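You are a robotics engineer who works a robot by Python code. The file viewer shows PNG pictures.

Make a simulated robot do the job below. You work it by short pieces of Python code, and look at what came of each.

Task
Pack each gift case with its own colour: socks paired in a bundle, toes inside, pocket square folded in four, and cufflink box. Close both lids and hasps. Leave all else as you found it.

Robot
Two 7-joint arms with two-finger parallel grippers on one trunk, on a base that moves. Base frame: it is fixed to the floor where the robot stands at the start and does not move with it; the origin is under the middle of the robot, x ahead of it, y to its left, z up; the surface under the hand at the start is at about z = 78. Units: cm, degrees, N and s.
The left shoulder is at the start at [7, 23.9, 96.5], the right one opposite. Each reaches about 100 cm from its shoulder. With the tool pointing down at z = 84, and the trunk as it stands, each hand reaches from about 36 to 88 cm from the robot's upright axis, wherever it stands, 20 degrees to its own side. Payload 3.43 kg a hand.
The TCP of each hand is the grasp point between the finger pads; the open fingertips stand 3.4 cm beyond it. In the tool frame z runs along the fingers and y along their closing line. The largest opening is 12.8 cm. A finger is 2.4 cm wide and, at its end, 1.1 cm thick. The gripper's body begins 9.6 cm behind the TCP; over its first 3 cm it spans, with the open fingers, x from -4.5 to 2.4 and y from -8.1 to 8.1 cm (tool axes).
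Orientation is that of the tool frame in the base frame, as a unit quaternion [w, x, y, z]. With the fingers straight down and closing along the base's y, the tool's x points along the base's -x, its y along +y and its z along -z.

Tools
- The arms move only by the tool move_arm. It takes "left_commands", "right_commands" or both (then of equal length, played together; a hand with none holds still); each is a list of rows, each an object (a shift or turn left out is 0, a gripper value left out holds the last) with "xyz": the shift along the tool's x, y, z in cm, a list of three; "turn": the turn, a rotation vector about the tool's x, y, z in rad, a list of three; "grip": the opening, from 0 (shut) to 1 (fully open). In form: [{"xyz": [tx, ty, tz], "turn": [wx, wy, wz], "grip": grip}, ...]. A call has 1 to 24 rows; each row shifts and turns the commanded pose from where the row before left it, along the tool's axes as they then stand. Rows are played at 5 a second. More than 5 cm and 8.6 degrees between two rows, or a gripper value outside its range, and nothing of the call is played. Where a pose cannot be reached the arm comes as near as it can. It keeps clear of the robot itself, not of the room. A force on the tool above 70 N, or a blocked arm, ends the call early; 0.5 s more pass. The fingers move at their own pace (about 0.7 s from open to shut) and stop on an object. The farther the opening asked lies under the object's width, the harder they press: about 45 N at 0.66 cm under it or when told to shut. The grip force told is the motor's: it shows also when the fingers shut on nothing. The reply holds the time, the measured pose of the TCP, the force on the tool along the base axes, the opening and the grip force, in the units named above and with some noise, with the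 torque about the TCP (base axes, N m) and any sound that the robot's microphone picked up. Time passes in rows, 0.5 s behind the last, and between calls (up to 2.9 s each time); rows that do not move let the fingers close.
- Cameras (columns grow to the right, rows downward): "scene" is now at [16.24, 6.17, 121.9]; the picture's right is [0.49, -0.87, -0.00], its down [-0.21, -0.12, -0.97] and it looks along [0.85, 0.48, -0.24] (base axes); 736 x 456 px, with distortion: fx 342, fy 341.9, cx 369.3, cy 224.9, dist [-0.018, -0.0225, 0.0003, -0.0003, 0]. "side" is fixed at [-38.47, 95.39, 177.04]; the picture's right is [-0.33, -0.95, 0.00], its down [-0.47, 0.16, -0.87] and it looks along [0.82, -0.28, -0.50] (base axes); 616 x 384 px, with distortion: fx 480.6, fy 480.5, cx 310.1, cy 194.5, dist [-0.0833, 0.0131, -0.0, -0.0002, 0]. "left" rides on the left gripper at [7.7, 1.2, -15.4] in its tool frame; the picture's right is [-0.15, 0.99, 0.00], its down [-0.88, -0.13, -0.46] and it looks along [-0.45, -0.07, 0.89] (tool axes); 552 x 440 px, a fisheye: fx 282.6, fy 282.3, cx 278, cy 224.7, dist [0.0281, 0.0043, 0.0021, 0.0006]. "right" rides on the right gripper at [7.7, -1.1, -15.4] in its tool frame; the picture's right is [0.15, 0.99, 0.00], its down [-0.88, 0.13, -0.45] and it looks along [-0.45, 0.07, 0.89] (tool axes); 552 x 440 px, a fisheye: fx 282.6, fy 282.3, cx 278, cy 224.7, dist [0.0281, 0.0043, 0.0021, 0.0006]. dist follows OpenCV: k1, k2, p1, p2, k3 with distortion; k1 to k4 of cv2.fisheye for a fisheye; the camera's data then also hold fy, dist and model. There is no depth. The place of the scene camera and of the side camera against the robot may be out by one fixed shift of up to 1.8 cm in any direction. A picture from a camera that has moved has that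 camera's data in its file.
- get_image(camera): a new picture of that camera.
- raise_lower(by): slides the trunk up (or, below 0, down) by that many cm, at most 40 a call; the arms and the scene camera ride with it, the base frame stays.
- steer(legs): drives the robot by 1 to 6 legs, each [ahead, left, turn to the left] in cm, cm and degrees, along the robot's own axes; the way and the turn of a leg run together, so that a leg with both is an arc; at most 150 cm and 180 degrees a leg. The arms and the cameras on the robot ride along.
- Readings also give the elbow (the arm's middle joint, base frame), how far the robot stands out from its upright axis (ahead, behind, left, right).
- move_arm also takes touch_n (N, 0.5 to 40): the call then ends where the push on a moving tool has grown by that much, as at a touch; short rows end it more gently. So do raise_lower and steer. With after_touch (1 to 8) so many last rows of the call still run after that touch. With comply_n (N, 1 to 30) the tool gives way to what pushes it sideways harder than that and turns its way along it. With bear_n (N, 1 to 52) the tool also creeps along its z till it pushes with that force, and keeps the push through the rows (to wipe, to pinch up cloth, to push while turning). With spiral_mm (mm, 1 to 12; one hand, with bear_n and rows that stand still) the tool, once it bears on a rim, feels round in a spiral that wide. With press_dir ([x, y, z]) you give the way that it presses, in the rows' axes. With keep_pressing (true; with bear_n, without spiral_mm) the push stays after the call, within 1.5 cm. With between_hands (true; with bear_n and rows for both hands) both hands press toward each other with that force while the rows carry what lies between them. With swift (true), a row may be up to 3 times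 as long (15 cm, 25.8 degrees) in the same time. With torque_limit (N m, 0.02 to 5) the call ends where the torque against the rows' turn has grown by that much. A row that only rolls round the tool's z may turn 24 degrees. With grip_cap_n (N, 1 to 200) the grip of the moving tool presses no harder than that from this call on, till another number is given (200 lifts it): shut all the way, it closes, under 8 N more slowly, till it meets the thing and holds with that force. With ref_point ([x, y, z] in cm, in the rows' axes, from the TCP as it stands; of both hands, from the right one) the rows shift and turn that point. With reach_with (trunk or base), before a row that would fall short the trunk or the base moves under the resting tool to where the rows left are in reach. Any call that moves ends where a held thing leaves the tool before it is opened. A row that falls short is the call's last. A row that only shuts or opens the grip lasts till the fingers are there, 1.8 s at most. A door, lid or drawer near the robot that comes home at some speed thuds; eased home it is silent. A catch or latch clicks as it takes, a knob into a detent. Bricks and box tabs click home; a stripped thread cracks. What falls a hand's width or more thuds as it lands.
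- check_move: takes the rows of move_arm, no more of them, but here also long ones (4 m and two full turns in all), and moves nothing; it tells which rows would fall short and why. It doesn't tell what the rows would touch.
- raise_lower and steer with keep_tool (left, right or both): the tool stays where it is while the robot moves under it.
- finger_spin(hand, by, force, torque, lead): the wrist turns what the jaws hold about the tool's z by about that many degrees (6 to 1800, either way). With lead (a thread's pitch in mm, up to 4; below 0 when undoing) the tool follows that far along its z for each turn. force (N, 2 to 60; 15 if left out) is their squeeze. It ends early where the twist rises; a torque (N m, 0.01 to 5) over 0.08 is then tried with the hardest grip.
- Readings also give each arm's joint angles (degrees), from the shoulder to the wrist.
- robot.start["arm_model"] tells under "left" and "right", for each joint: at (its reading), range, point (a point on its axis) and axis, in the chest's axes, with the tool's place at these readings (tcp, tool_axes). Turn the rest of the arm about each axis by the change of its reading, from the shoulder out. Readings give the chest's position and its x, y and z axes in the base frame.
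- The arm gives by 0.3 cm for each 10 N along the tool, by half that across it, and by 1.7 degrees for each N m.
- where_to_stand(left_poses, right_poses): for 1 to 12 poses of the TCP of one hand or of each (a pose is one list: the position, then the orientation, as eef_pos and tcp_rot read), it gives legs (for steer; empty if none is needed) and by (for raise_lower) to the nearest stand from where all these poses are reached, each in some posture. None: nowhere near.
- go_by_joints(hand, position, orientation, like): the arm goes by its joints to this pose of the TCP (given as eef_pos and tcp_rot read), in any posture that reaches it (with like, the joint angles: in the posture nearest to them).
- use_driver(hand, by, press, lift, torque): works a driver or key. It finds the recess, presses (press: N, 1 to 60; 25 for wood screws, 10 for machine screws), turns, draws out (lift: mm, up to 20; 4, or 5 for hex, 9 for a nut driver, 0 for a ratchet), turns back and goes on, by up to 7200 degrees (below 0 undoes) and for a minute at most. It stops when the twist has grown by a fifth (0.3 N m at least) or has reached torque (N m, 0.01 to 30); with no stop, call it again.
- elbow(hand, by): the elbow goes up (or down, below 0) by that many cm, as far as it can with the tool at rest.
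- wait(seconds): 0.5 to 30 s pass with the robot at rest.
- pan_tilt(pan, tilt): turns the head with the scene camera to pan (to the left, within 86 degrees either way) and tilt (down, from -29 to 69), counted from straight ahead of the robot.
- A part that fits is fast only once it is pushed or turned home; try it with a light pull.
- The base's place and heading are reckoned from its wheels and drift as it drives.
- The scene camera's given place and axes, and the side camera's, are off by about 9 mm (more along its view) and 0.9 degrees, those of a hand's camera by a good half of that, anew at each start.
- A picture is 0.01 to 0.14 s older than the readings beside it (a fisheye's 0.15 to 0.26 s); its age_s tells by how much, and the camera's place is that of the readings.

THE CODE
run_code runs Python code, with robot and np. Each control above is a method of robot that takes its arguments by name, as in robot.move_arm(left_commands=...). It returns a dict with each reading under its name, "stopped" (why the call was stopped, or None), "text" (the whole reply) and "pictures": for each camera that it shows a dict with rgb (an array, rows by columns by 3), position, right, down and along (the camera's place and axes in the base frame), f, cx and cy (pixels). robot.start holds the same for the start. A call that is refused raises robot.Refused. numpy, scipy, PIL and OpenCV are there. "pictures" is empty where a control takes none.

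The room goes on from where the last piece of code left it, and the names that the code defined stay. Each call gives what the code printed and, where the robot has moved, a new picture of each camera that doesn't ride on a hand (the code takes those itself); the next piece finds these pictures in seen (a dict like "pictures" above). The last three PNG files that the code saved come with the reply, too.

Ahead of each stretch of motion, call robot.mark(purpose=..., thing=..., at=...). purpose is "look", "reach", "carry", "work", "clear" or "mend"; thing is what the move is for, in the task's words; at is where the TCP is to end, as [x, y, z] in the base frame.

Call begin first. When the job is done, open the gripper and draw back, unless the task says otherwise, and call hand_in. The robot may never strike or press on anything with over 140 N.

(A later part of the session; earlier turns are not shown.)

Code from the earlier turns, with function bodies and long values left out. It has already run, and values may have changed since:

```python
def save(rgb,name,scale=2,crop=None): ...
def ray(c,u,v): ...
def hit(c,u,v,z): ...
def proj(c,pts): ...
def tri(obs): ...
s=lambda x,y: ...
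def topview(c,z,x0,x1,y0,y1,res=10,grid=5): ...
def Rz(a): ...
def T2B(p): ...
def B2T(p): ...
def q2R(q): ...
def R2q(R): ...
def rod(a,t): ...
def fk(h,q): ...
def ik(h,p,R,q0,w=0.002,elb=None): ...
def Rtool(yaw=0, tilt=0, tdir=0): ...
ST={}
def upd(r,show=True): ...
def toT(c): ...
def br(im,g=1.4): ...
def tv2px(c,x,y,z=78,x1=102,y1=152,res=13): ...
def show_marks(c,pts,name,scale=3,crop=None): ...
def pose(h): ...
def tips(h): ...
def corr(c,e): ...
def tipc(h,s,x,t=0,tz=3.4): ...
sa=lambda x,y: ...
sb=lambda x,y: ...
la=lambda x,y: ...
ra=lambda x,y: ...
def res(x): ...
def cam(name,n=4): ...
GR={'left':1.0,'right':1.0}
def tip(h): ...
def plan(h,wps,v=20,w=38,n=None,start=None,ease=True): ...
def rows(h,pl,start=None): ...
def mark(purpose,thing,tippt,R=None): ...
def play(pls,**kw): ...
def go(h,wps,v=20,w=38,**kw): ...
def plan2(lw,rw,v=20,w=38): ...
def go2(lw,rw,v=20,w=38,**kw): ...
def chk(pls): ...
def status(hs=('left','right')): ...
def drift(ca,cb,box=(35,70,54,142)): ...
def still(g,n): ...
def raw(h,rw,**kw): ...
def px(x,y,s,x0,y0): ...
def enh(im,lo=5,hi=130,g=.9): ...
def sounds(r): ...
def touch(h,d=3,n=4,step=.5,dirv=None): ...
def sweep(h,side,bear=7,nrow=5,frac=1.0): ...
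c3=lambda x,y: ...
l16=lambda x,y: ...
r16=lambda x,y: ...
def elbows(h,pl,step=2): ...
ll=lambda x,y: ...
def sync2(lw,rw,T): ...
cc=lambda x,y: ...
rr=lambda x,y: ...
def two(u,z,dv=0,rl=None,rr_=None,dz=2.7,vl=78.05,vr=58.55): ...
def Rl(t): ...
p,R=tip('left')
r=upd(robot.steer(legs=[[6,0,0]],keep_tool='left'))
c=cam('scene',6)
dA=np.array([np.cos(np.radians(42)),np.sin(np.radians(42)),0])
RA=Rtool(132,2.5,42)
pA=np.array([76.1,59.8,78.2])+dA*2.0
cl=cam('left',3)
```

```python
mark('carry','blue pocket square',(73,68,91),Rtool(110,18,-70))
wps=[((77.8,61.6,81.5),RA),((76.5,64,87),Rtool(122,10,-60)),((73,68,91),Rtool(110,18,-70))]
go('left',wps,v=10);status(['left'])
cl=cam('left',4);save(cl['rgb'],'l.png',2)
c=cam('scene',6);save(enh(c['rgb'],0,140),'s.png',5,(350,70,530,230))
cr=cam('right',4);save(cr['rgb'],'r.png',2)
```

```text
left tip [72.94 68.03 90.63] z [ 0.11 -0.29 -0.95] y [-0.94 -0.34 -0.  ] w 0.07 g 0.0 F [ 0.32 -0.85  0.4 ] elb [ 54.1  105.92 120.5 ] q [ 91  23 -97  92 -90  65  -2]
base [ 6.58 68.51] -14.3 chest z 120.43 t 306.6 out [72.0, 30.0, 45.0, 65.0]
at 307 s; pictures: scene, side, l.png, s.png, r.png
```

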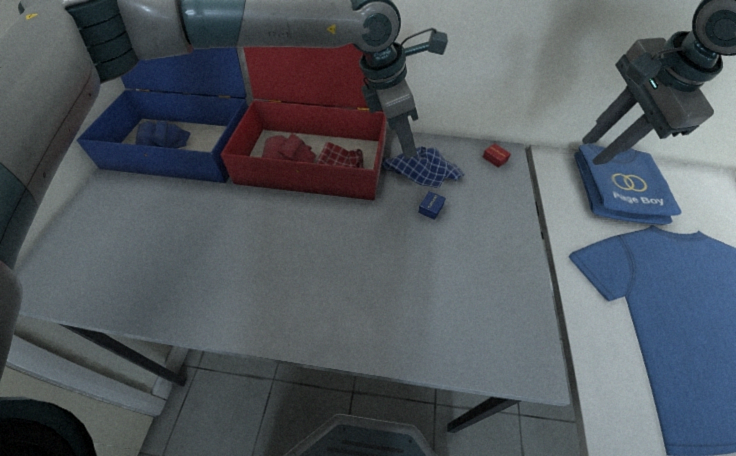

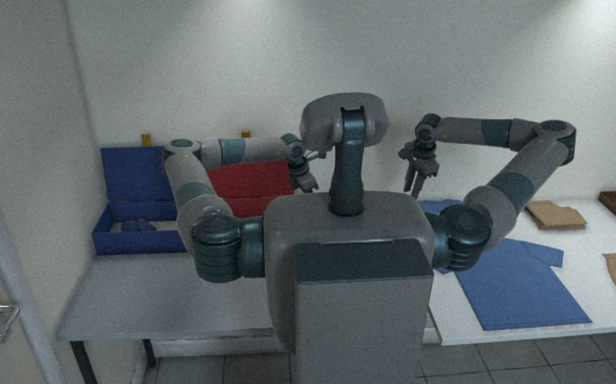

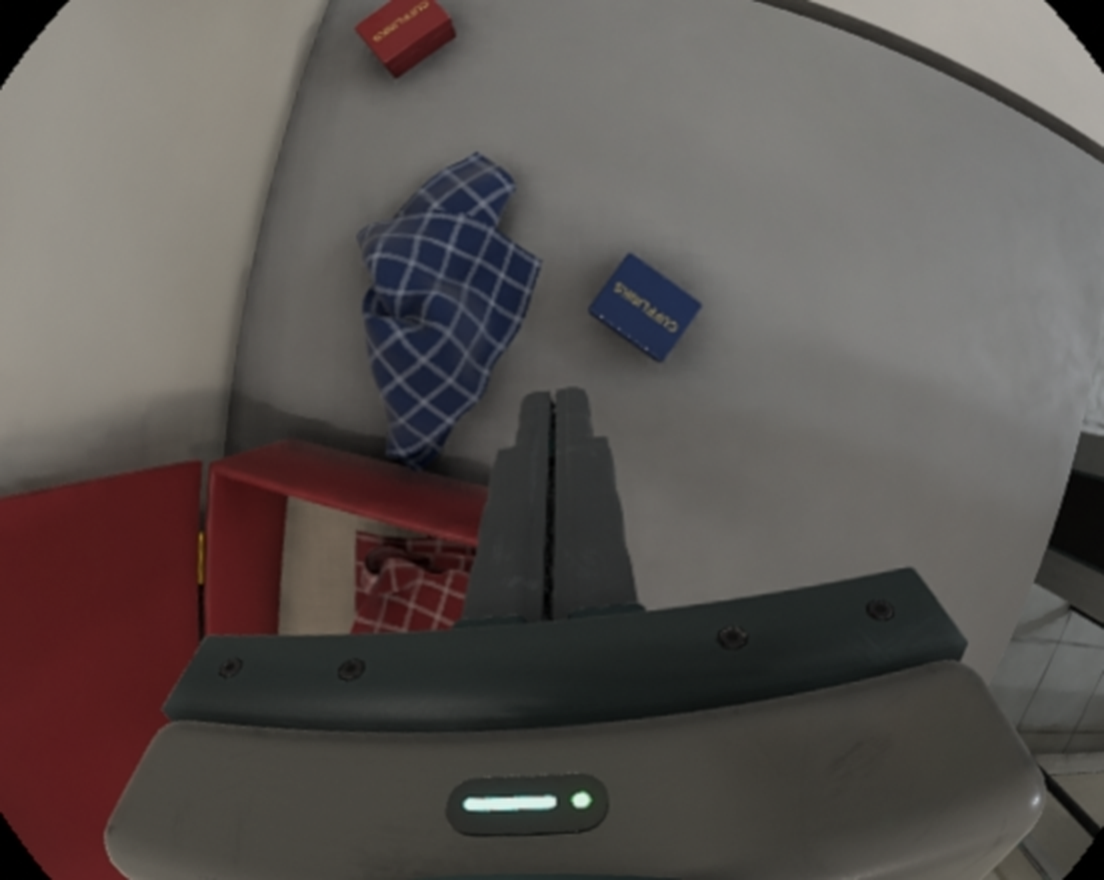

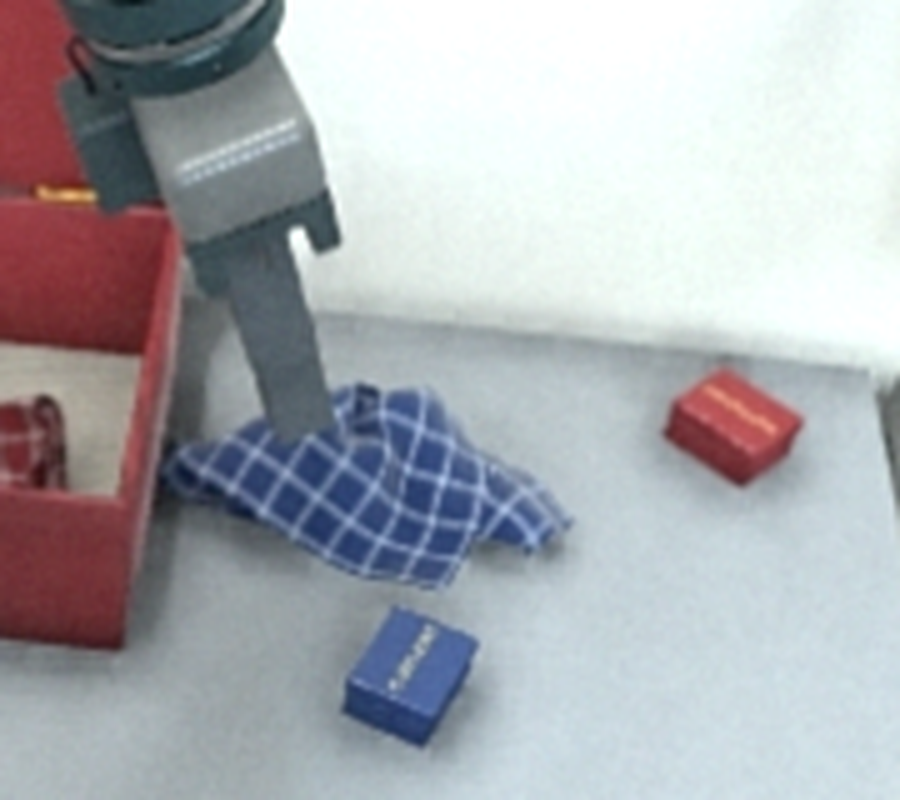

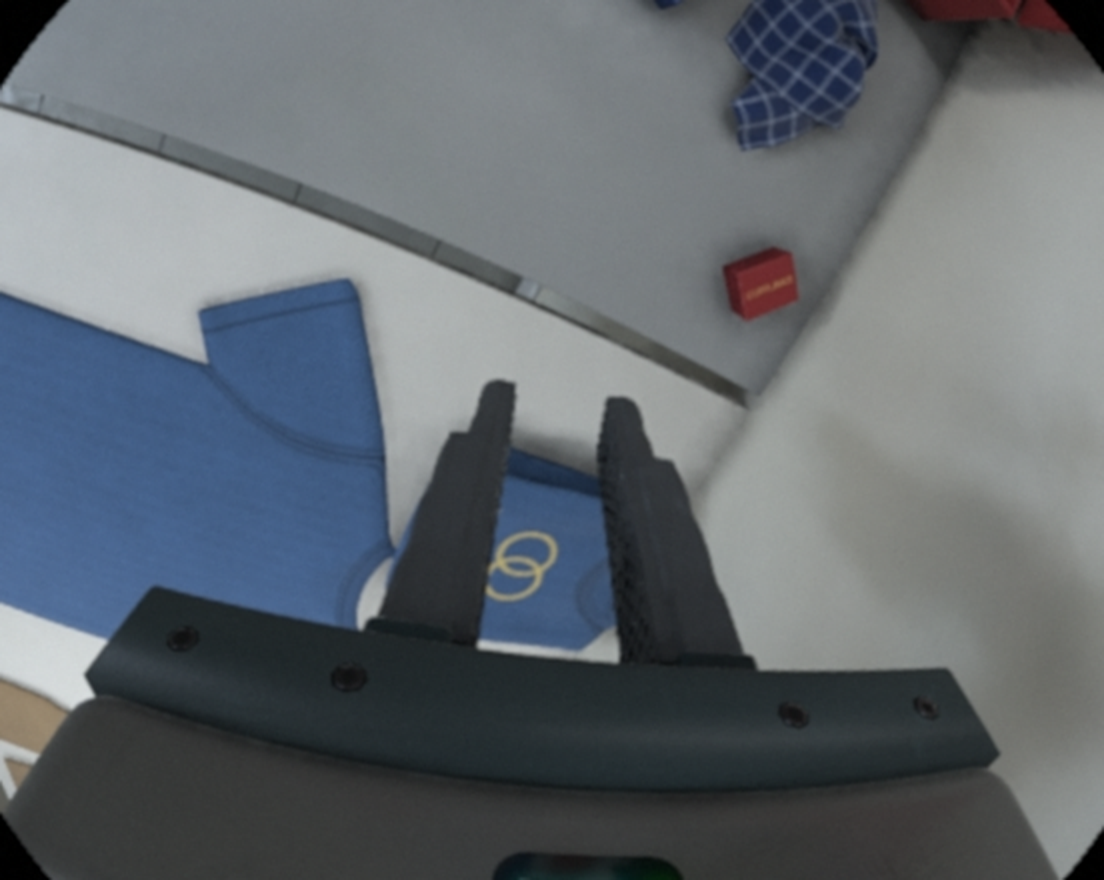

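```python
r=raw('left',[{'grip':0.0}]);print(r['text'][:900]);status(['left'])
```

```text
t: 306.8
left_eef_pos: [87.52, 48.66, 93.86]
left_tcp_rot: [0.105, 0.731, -0.664, 0.118]
left_wrist_force: [0.1, -0.8, 0.2]
left_mean force: [0.05, -0.92, 0.43]
left_torque: [0.16, 0.03, 0.03]
left_width: 0.07
left_grasp_force: 0.0
left_joint angles: [90.7, 23.1, -97.0, 91.8, -89.5, 64.9, -1.8]
left_elbow: [78.9, 89.0, 120.5]
right_eef_pos: [76.19, 18.49, 101.36]
right_tcp_rot: [0.102, 0.668, 0.733, 0.08]
right_wrist_force: [1.3, 0.0, -0.8]
right_mean force: [1.11, -0.05, -0.91]
right_torque: [-0.03, 0.24, -0.04]
right_width: 3.03
right_grasp_force: 0.0
right_joint angles: [111.1, 54.0, -112.6, 110.1, -91.2, 70.2, -53.8]
right_elbow: [41.6, 0.8, 129.2]
left joints allow a turn about the tool's z of: [170.0, -170.0]
trunk travel left (down, up): [-68.5, 25.5]
robot x, y, heading: [23.52, 64.68, -14.3]
stands out: [72.0, 30.0, 45.0, 65.0]
chest position: [23.86, 63.83, 120.43]
chest axes: 
left tip [72.92 68.03 90.63] z [ 0.11 -0.29 -0.95] y [-0.94 -0.34 -0.  ] w 0.07 g 0.0 F [ 0.3  -0.75  0.2 ] elb [ 54.1  105.92 120.5 ] q [ 91  23 -97  92 -90  65  -2]
base [ 6.58 68.51] -14.3 chest z 120.43 t 306.8 out [72.0, 30.0, 45.0, 65.0]
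at 307 s; pictures: scene, side
```

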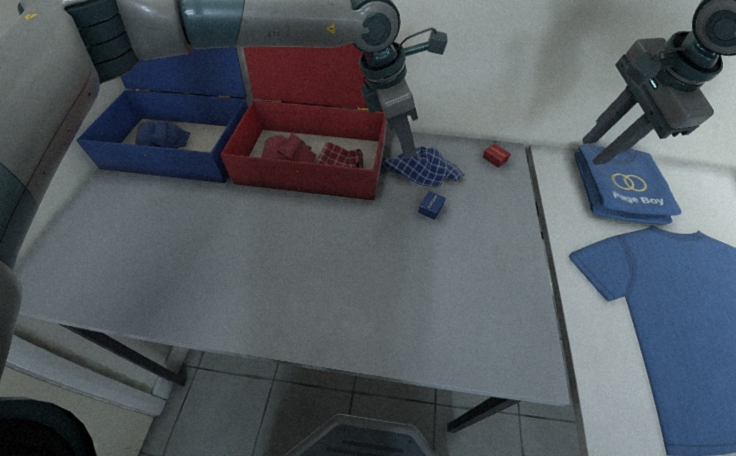

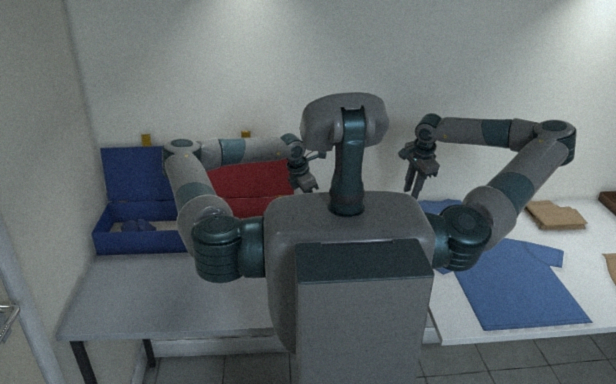

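```python
r=raw('left',[{'grip':0.0}],grip_cap_n=44);print(ST['left_width'],ST['left_grasp_force'],ST['t'])
if ST['left_grasp_force']<20:
    r=raw('left',still(0,4));print(ST['left_width'],ST['left_grasp_force'],ST['t'])
print(r['text'][900:2000])
```

```text
0.07 0.0 307.1
0.07 0.0 308.0
[0.9694, -0.2454, -0.0045], [0.2454, 0.9694, 0.001], [0.0041, -0.0021, 1.0]]
head pan, tilt: [7.9, 53.9]
at 308 s; pictures: scene, side
```

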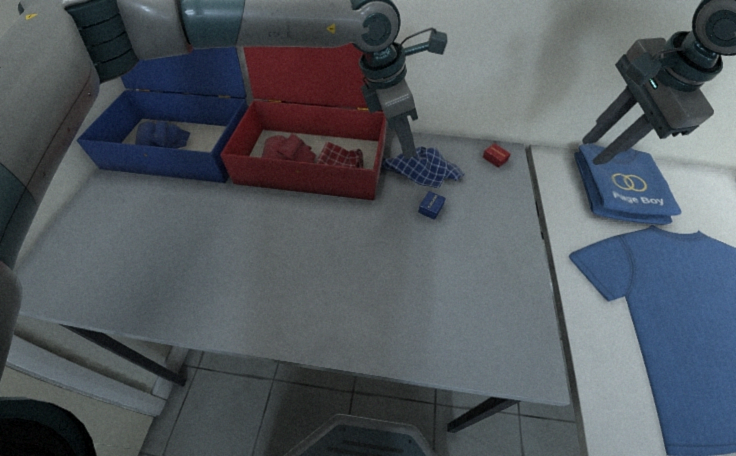

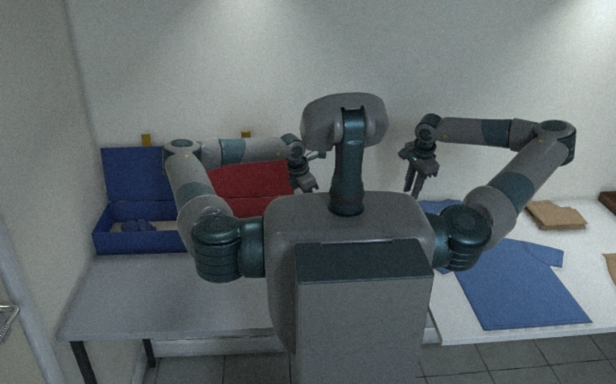

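```python
cl=cam('left',8);c=cam('scene',8)
save(np.hstack([enh(topview(k,78.4,70,90,52,76,32,5),0,170) for k in (cl,c)]),'top.png',1)
```

```text
at 308 s; pictures: top.png
```

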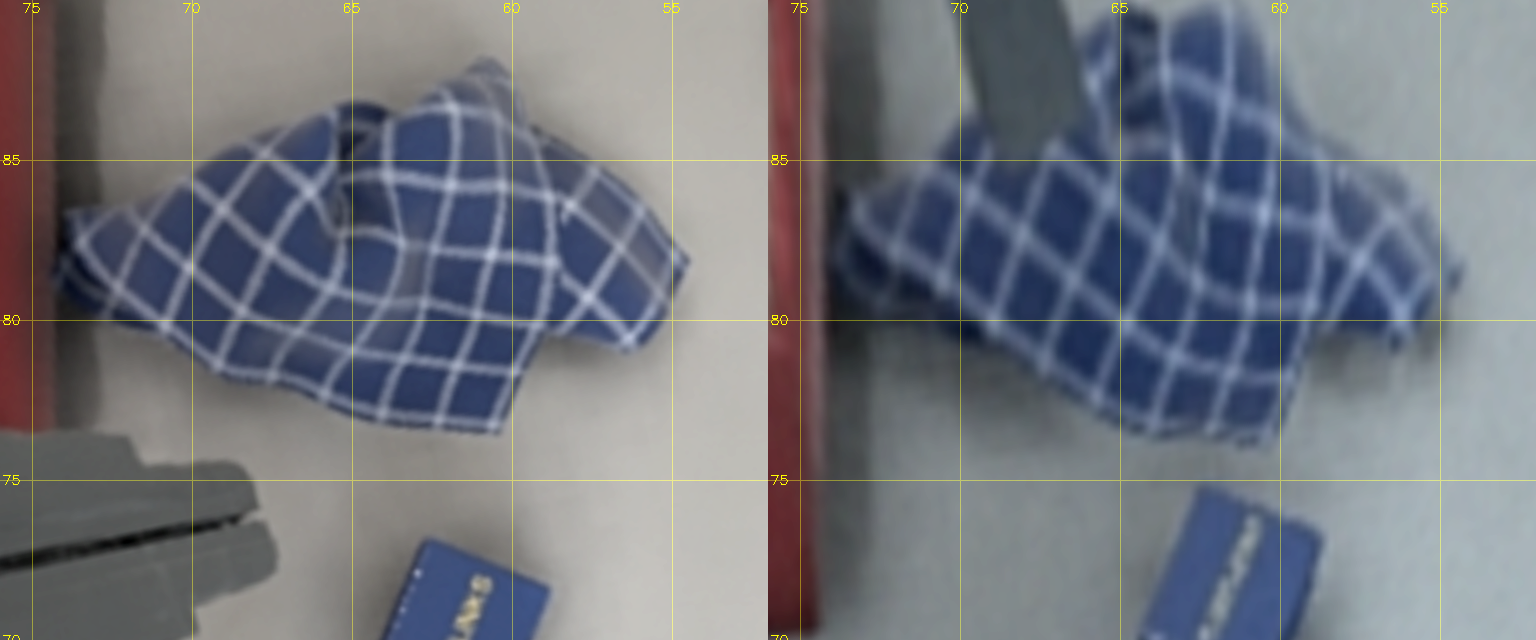

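```python
dA=np.array([np.cos(np.radians(36)),np.sin(np.radians(36)),0])
RA=Rtool(126,3,36);pA=np.array([76.4,60.35,78.2])+dA*2.05
mark('mend','blue pocket square',pA,RA)
go('left',[(pA+[-.8,1.0,5.5],Rtool(123,5,0),3.3),(pA+[0,0,0.9],RA,3.3)],v=14,grip_cap_n=200)
touch('left',1.8,3,.4);status(['left'])
cl=cam('left',3);save(cl['rgb'],'l0.png',3,(150,90,400,300))
raw('left',[{'grip':0.0}],bear_n=5);status(['left'])
cl=cam('left',3);save(cl['rgb'],'l1.png',3,(150,90,400,300))
```

```text
STOPPED stopped in row 5 (left hand): the force on the tool changed by as much as was asked; the commanded pose now lies on the row's line, as far along as the tool got
left tip [78.1  61.52 78.23] z [ 0.04  0.03 -1.  ] y [-0.81 -0.59 -0.05] w 3.06 g 0.2 F [-0.05  0.61  1.9 ] elb [ 55.58  85.85 114.3 ] q [  83   -4 -104   51  -90   75    2]
base [ 6.58 68.51] -14.3 chest z 120.42 t 311.6 out [78.0, 30.0, 30.0, 65.0]
left tip [78.16 61.61 78.18] z [ 0.04  0.03 -1.  ] y [-0.81 -0.59 -0.05] w 0.1 g 45.1 F [0.91 0.86 5.1 ] elb [ 55.48  85.82 114.3 ] q [  83   -4 -105   51  -90   75    3]
base [ 6.58 68.51] -14.3 chest z 120.44 t 312.9 out [78.0, 30.0, 30.0, 65.0]
at 313 s; pictures: scene, side, l0.png, l1.png
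```

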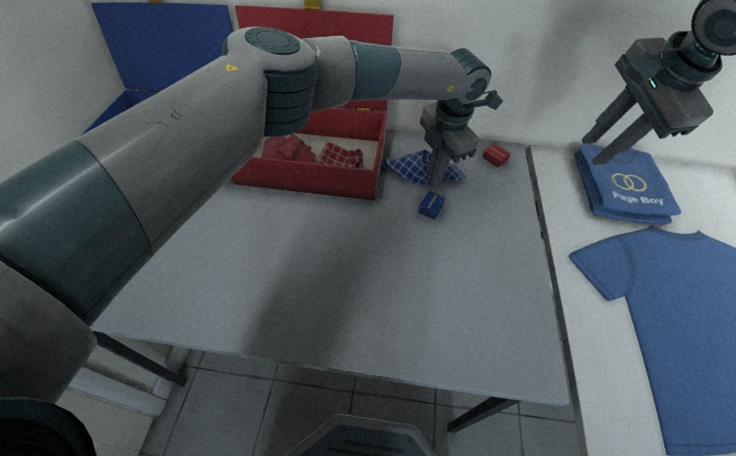

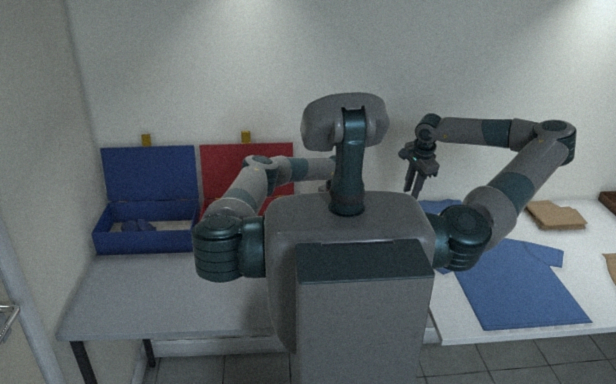

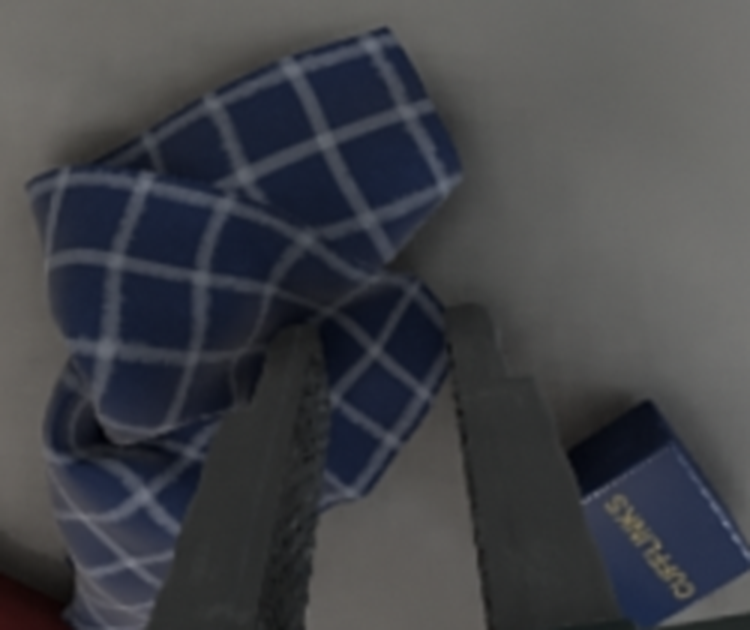

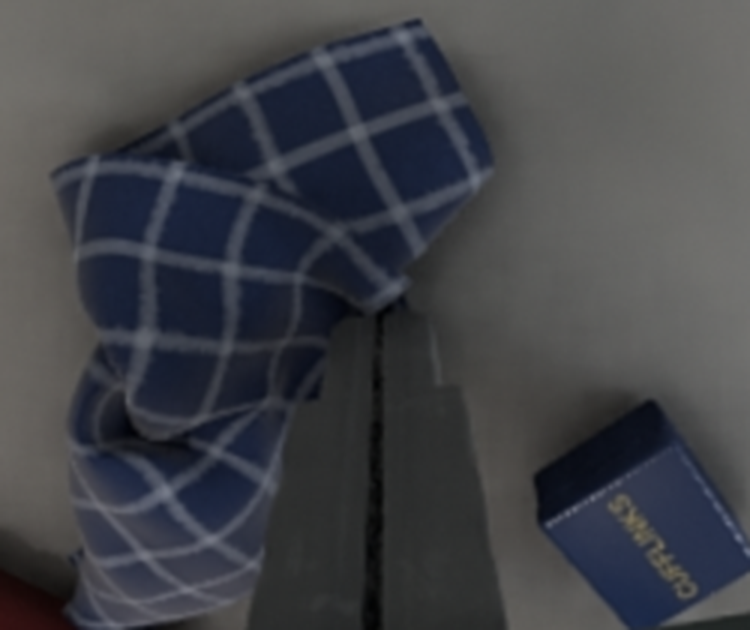

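```python
mark('carry','blue pocket square',(73,68,91),Rtool(110,18,-70))
wps=[((78.3,61.9,81.5),RA),((77,64,87),Rtool(120,10,-60)),((73,68,91),Rtool(110,18,-70))]
go('left',wps,v=10);status(['left'])
cl=cam('left',4);save(cl['rgb'],'l.png',2)
c=cam('scene',6);save(enh(c['rgb'],0,140),'s.png',5,(350,70,530,230))
cr=cam('right',4);save(cr['rgb'],'r.png',2)
```

```text
left tip [72.98 68.04 90.83] z [ 0.11 -0.29 -0.95] y [-0.94 -0.34 -0.  ] w 0.1 g 44.7 F [ 0.2  -0.36  0.2 ] elb [ 54.1  105.92 120.2 ] q [ 90  23 -96  92 -90  66  -2]
base [ 6.58 68.51] -14.3 chest z 120.43 t 315.4 out [72.0, 30.0, 45.0, 65.0]
at 315 s; pictures: scene, side, l.png, s.png, r.png
```

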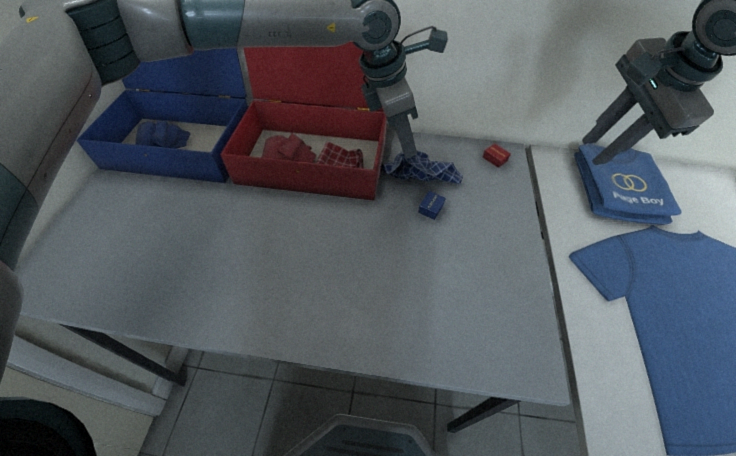

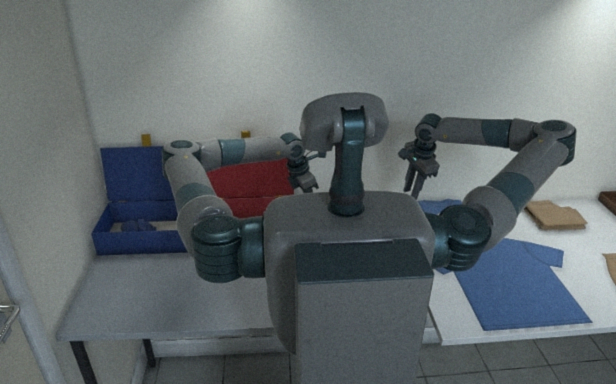

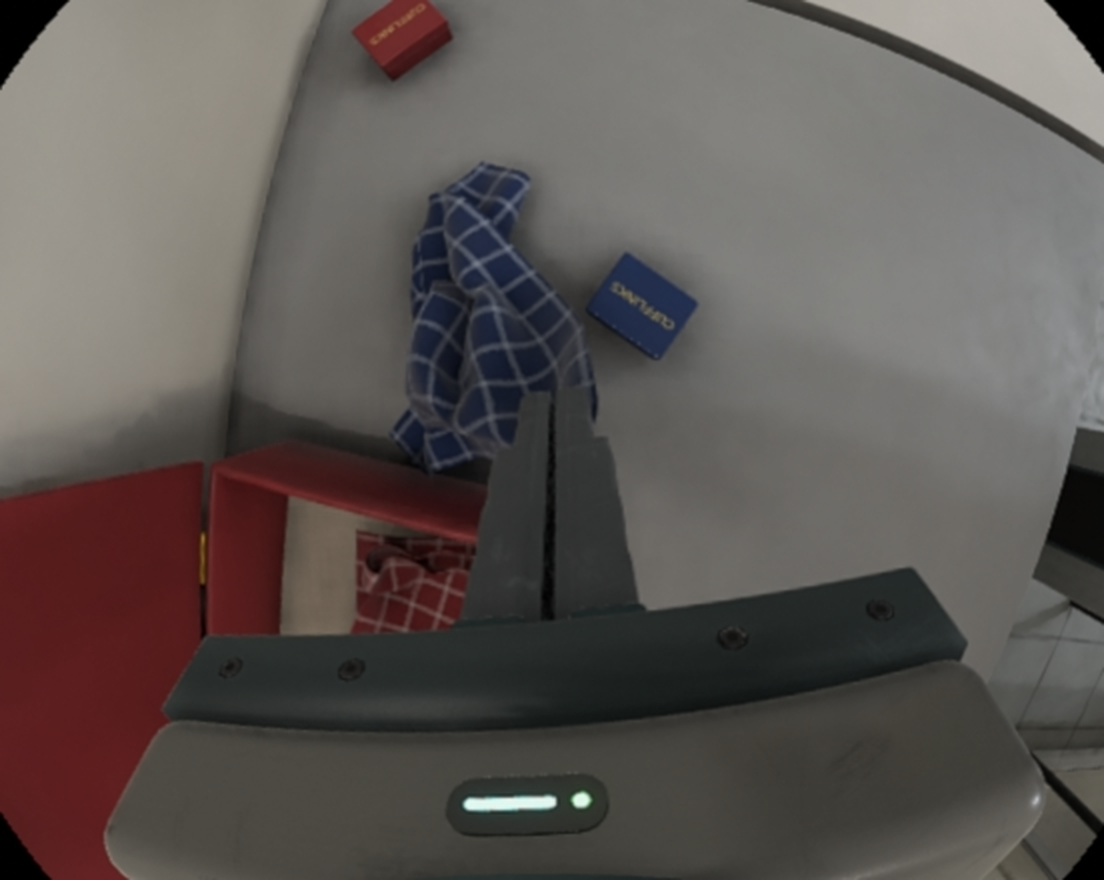

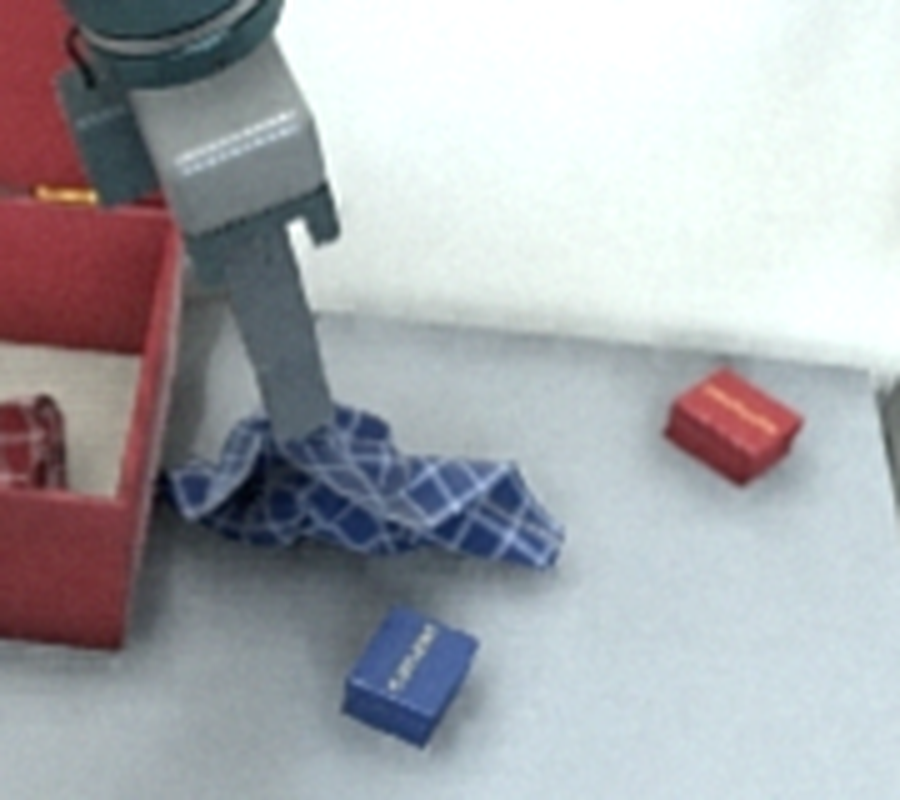

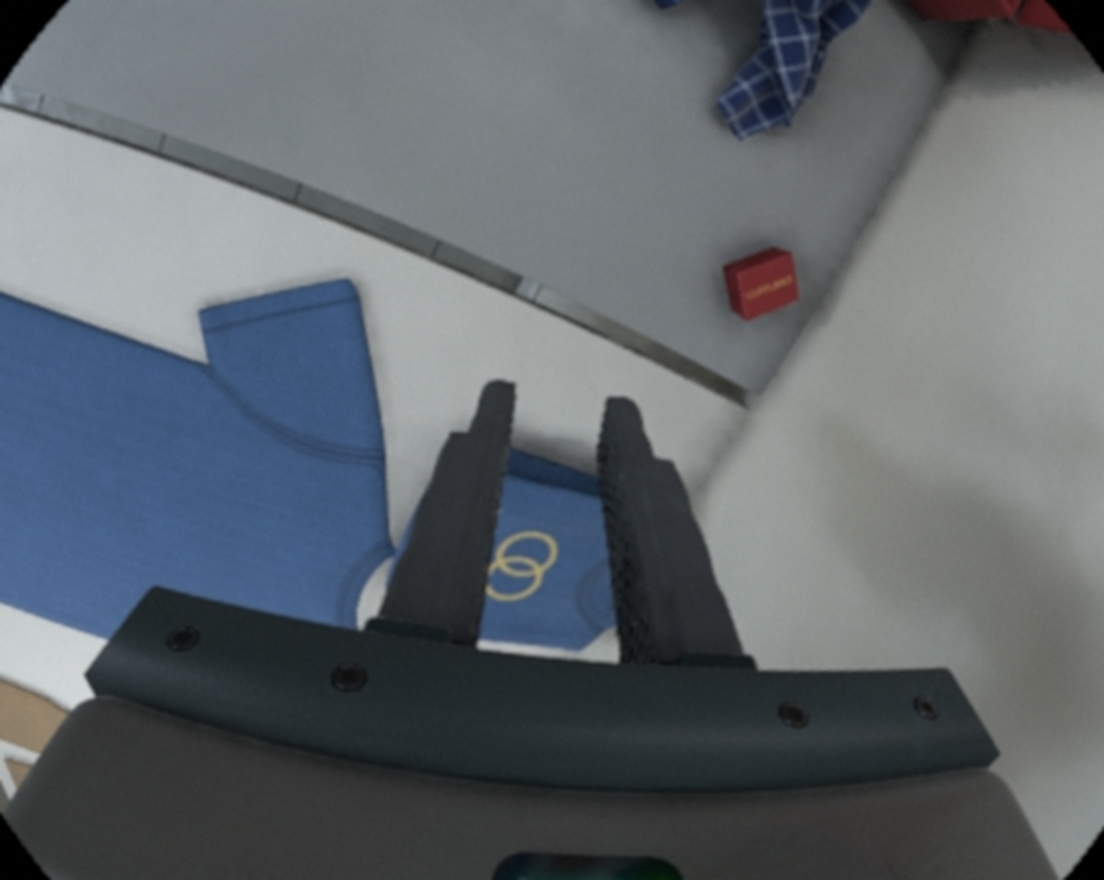

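```python
cl=cam('left',8);c=cam('scene',8);cr=cam('right',8)
save(np.hstack([enh(topview(k,78.6,73,89,50,66,38,5),0,170) for k in (cl,c,cr)]),'top.png',1)
save(enh(cl['rgb'],0,150),'l.png',8,(180,70,310,240))
```

```text
at 315 s; pictures: top.png, l.png
```

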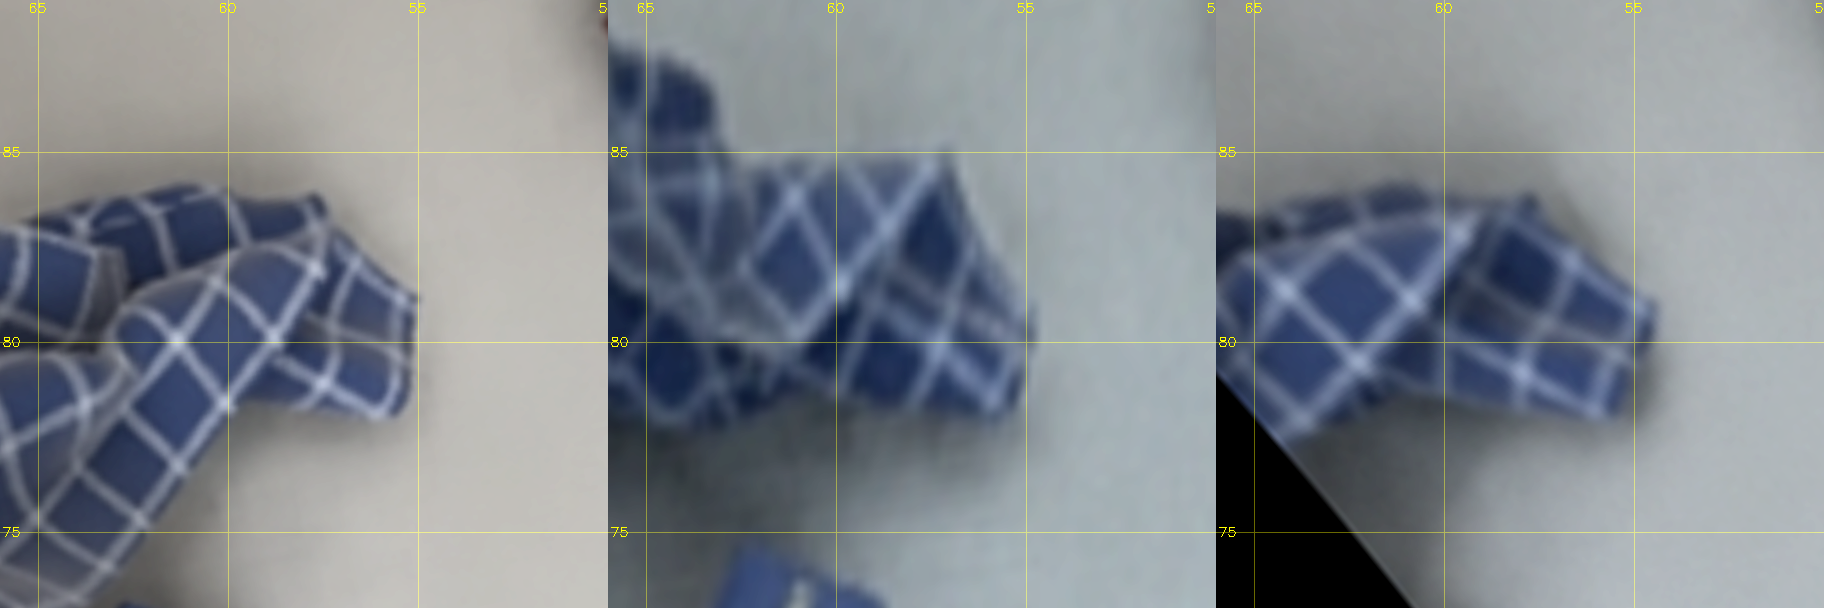

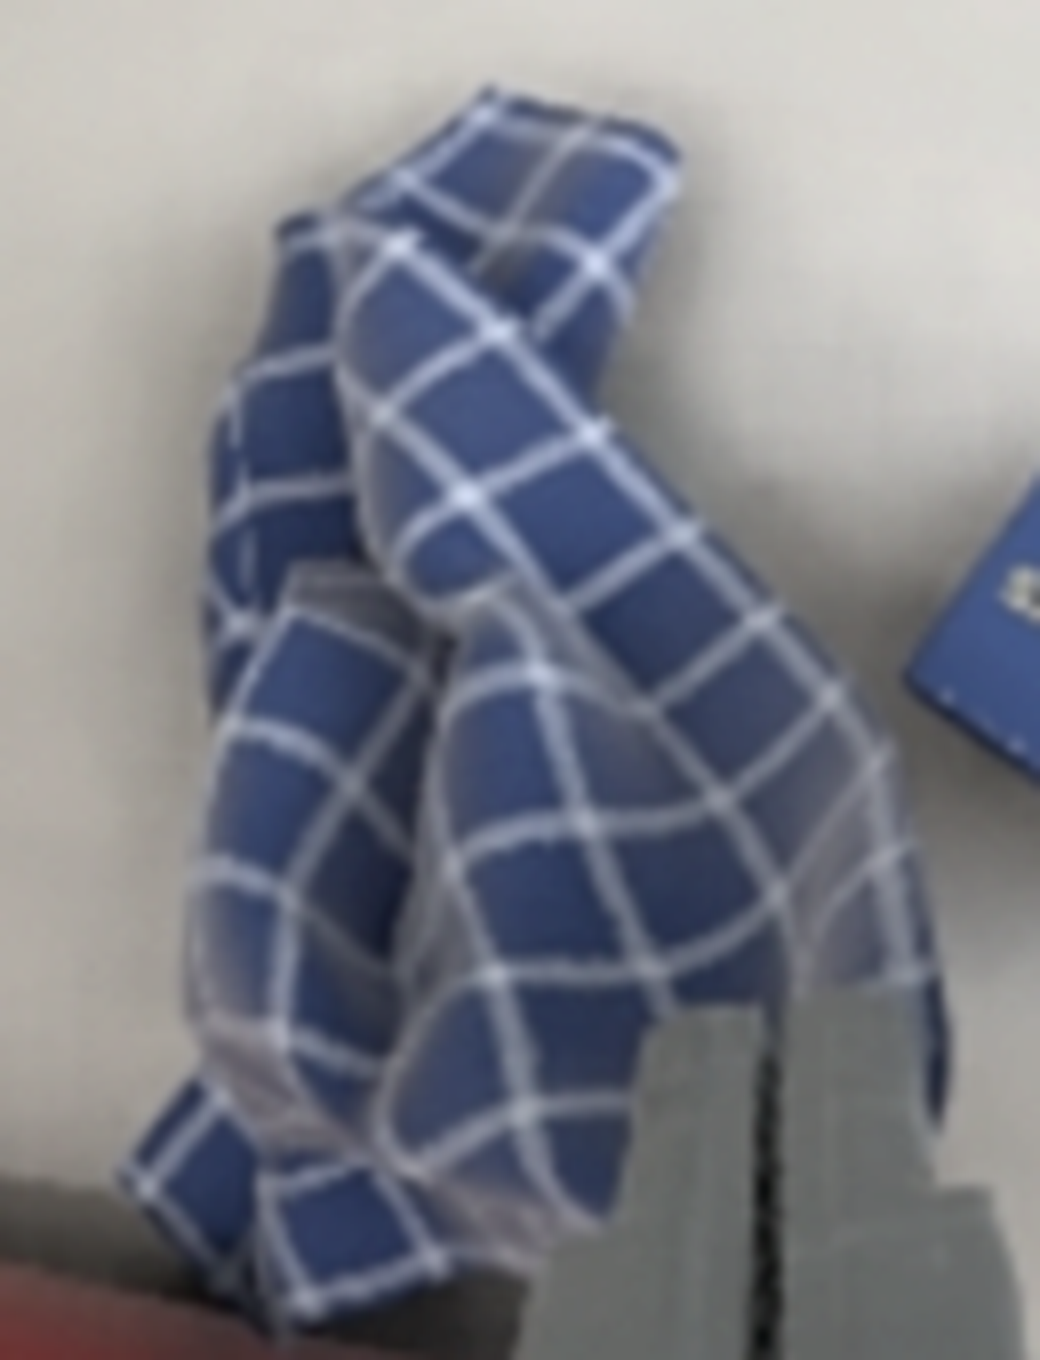

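```python
dB=np.array([np.cos(np.radians(108)),np.sin(np.radians(108)),0])
RB=Rtool(-162,3,108);pB=np.array([81.1,54.7,78.2])+dB*1.85
wps=[((76,46,92),Rtool(-125,10,40),3.0),(pB+[0,-1.0,6],RB,3.0)]
pl=plan('right',wps+[(pB,RB,3.0)]);r=chk({'right':pl});print(elbows('right',pl,3))
if 'every row' in r['text']:
    mark('reach','blue pocket square',pB,RB)
    go('right',wps);status()
    cr=cam('right',6);save(cr['rgb'],'r.png',2);save(np.hstack([enh(topview(k,78.6,73,89,50,66,38,5),0,170) for k in (cl,cr)]),'top.png',1)
```

```text
CHECK every row is in reach
[[  41.   12.  129.    0.  110.   52. -113.  108.  -90.   70.  -50.]
 [  45.   15.  129.    0.  107.   46. -112.  101.  -87.   69.  -29.]
 [  48.   19.  127.    0.  103.   40. -112.   93.  -83.   66.   -9.]
 [  53.   26.  125.    0.   98.   28. -112.   80.  -79.   68.   11.]
 [  56.   34.  121.    0.   92.   17. -113.   63.  -75.   70.   25.]
 [  56.   36.  117.    0.   87.   15. -114.   59.  -76.   67.   24.]]
left tip [72.91 68.12 90.82] z [ 0.11 -0.29 -0.95] y [-0.94 -0.34 -0.  ] w 0.1 g 45.1 F [ 0.15 -0.58  0.4 ] elb [ 54.08 106.02 120.2 ] q [ 90  23 -96  92 -90  66  -2]
right tip [80.58 55.48 84.23] z [-0.01  0.05 -1.  ] y [ 0.31 -0.95 -0.05] w 3.03 g 0.1 F [ 0.81 -0.72  1.7 ] elb [ 55.34  33.63 121.5 ] q [  93   18 -113   66  -75   70   26]
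base [ 6.58 68.51] -14.3 chest z 120.48 t 319.3 out [84.0, 30.0, 45.0, 43.0]
at 319 s; pictures: scene, side, r.png, top.png
```

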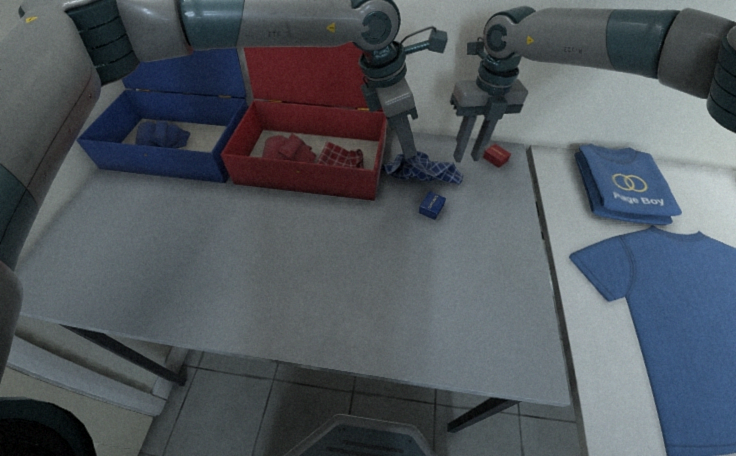

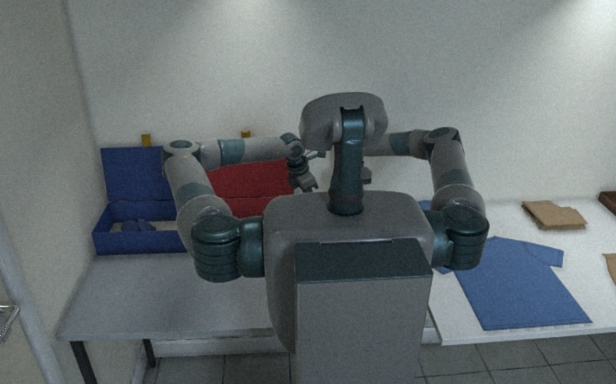

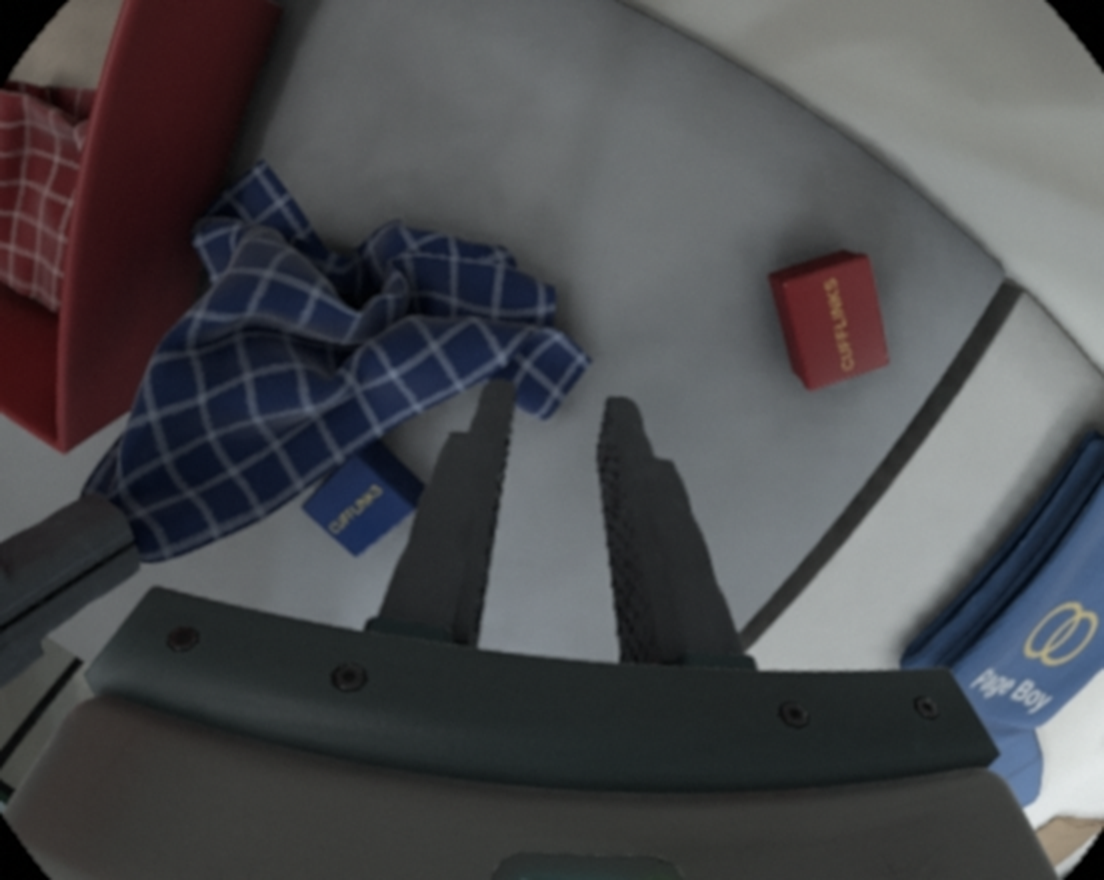

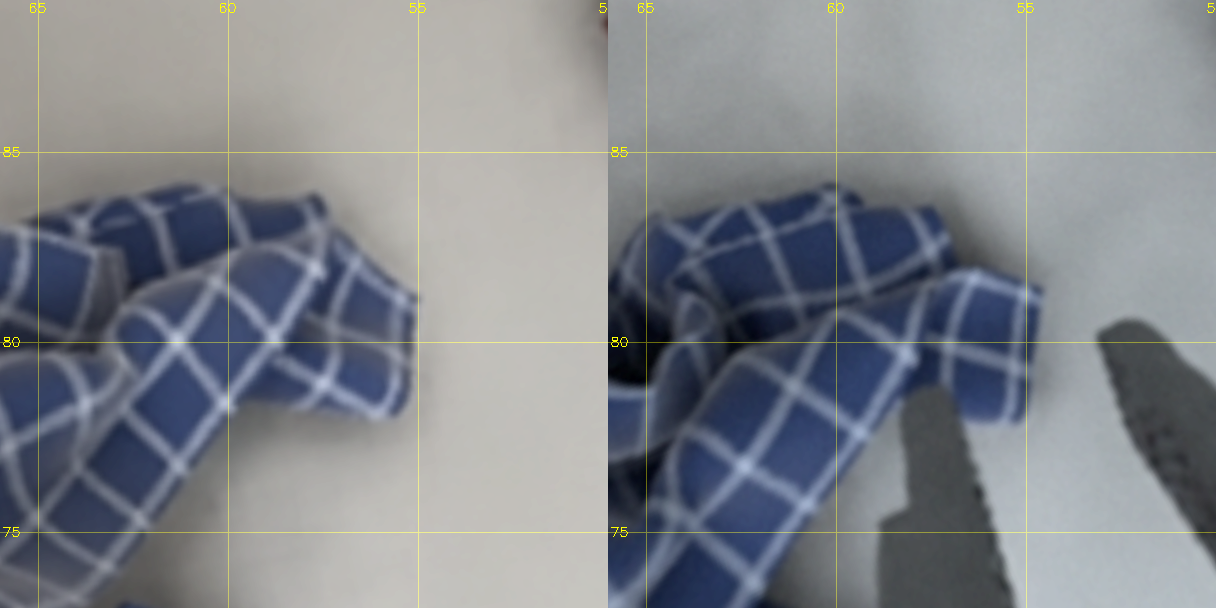

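```python
RD=Rtool(-170,6,-80);dD=np.array([np.cos(np.radians(100)),np.sin(np.radians(100)),0])
pD=np.array([80.7,55.55,78.5])-dD*2.35
mark('reach','blue pocket square',pD,RD)
go('right',[(pD+[0,0,2.8],RD,3.0),(pD+[0,0,1.0],RD,3.0)],v=8)
touch('right',2.0,3,.4);status(['right'])
cr=cam('right',3);save(cr['rgb'],'r0.png',3,(150,90,400,300))
```

```text
STOPPED stopped in row 5 (right hand): the force on the tool changed by as much as was asked; the commanded pose now lies on the row's line, as far along as the tool got
right tip [81.18 53.22 78.42] z [ 0.02 -0.1  -0.99] y [ 0.18 -0.98  0.1 ] w 3.03 g 0.0 F [-0.36 -0.2   1.  ] elb [ 55.95  36.47 118.9 ] q [  90   14 -118   62  -81   69   37]
base [ 6.58 68.51] -14.3 chest z 120.47 t 322.2 out [84.0, 30.0, 45.0, 40.0]
at 322 s; pictures: scene, side, r0.png
```

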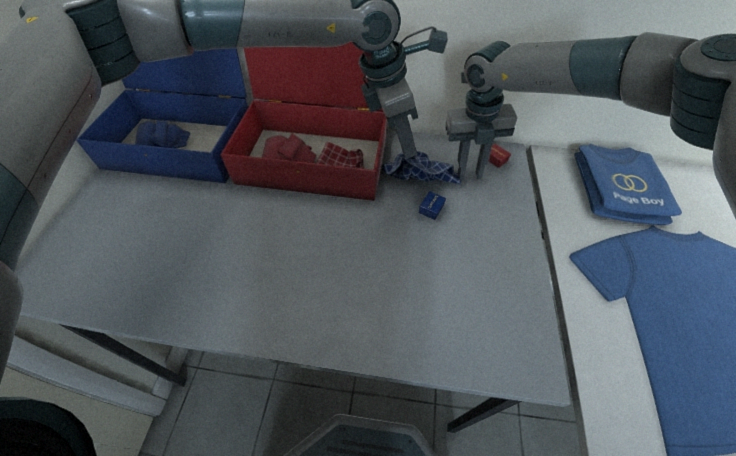

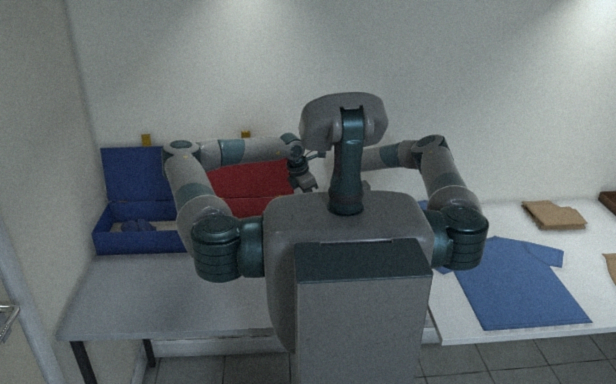

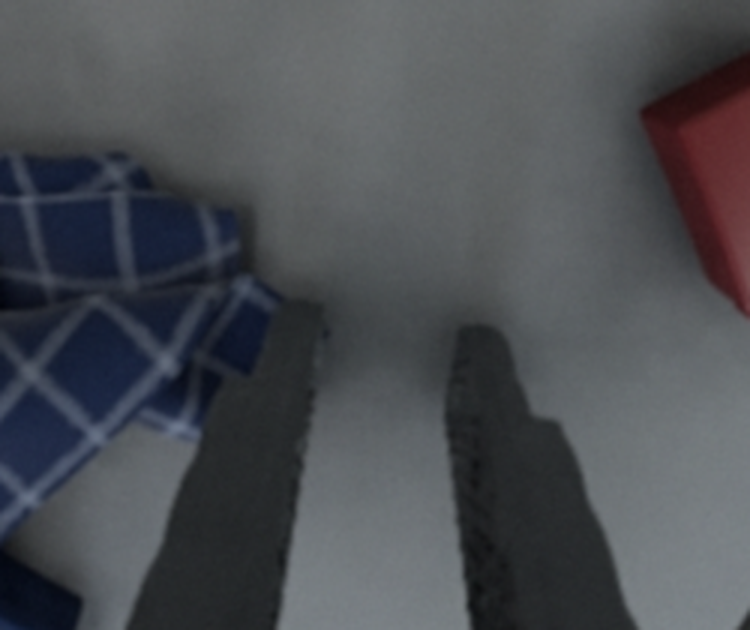

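```python
status()
cr=cam('right',4);save(cr['rgb'],'r.png',2)
c=cam('scene',6);save(enh(c['rgb'],0,140),'s.png',5,(350,70,530,230))
```

```text
left tip [72.94 68.12 90.77] z [ 0.11 -0.29 -0.95] y [-0.94 -0.34 -0.  ] w 0.1 g 45.0 F [ 0.18 -0.68  0.4 ] elb [ 54.1  105.92 120.2 ] q [ 90  23 -96  92 -90  66  -2]
right tip [81.18 53.22 78.42] z [ 0.02 -0.1  -0.99] y [ 0.18 -0.98  0.1 ] w 3.03 g 0.0 F [-0.36 -0.2   1.  ] elb [ 55.95  36.47 118.9 ] q [  90   14 -118   62  -81   69   37]
base [ 6.58 68.51] -14.3 chest z 120.47 t 322.2 out [84.0, 30.0, 45.0, 40.0]
at 322 s; pictures: r.png, s.png
```

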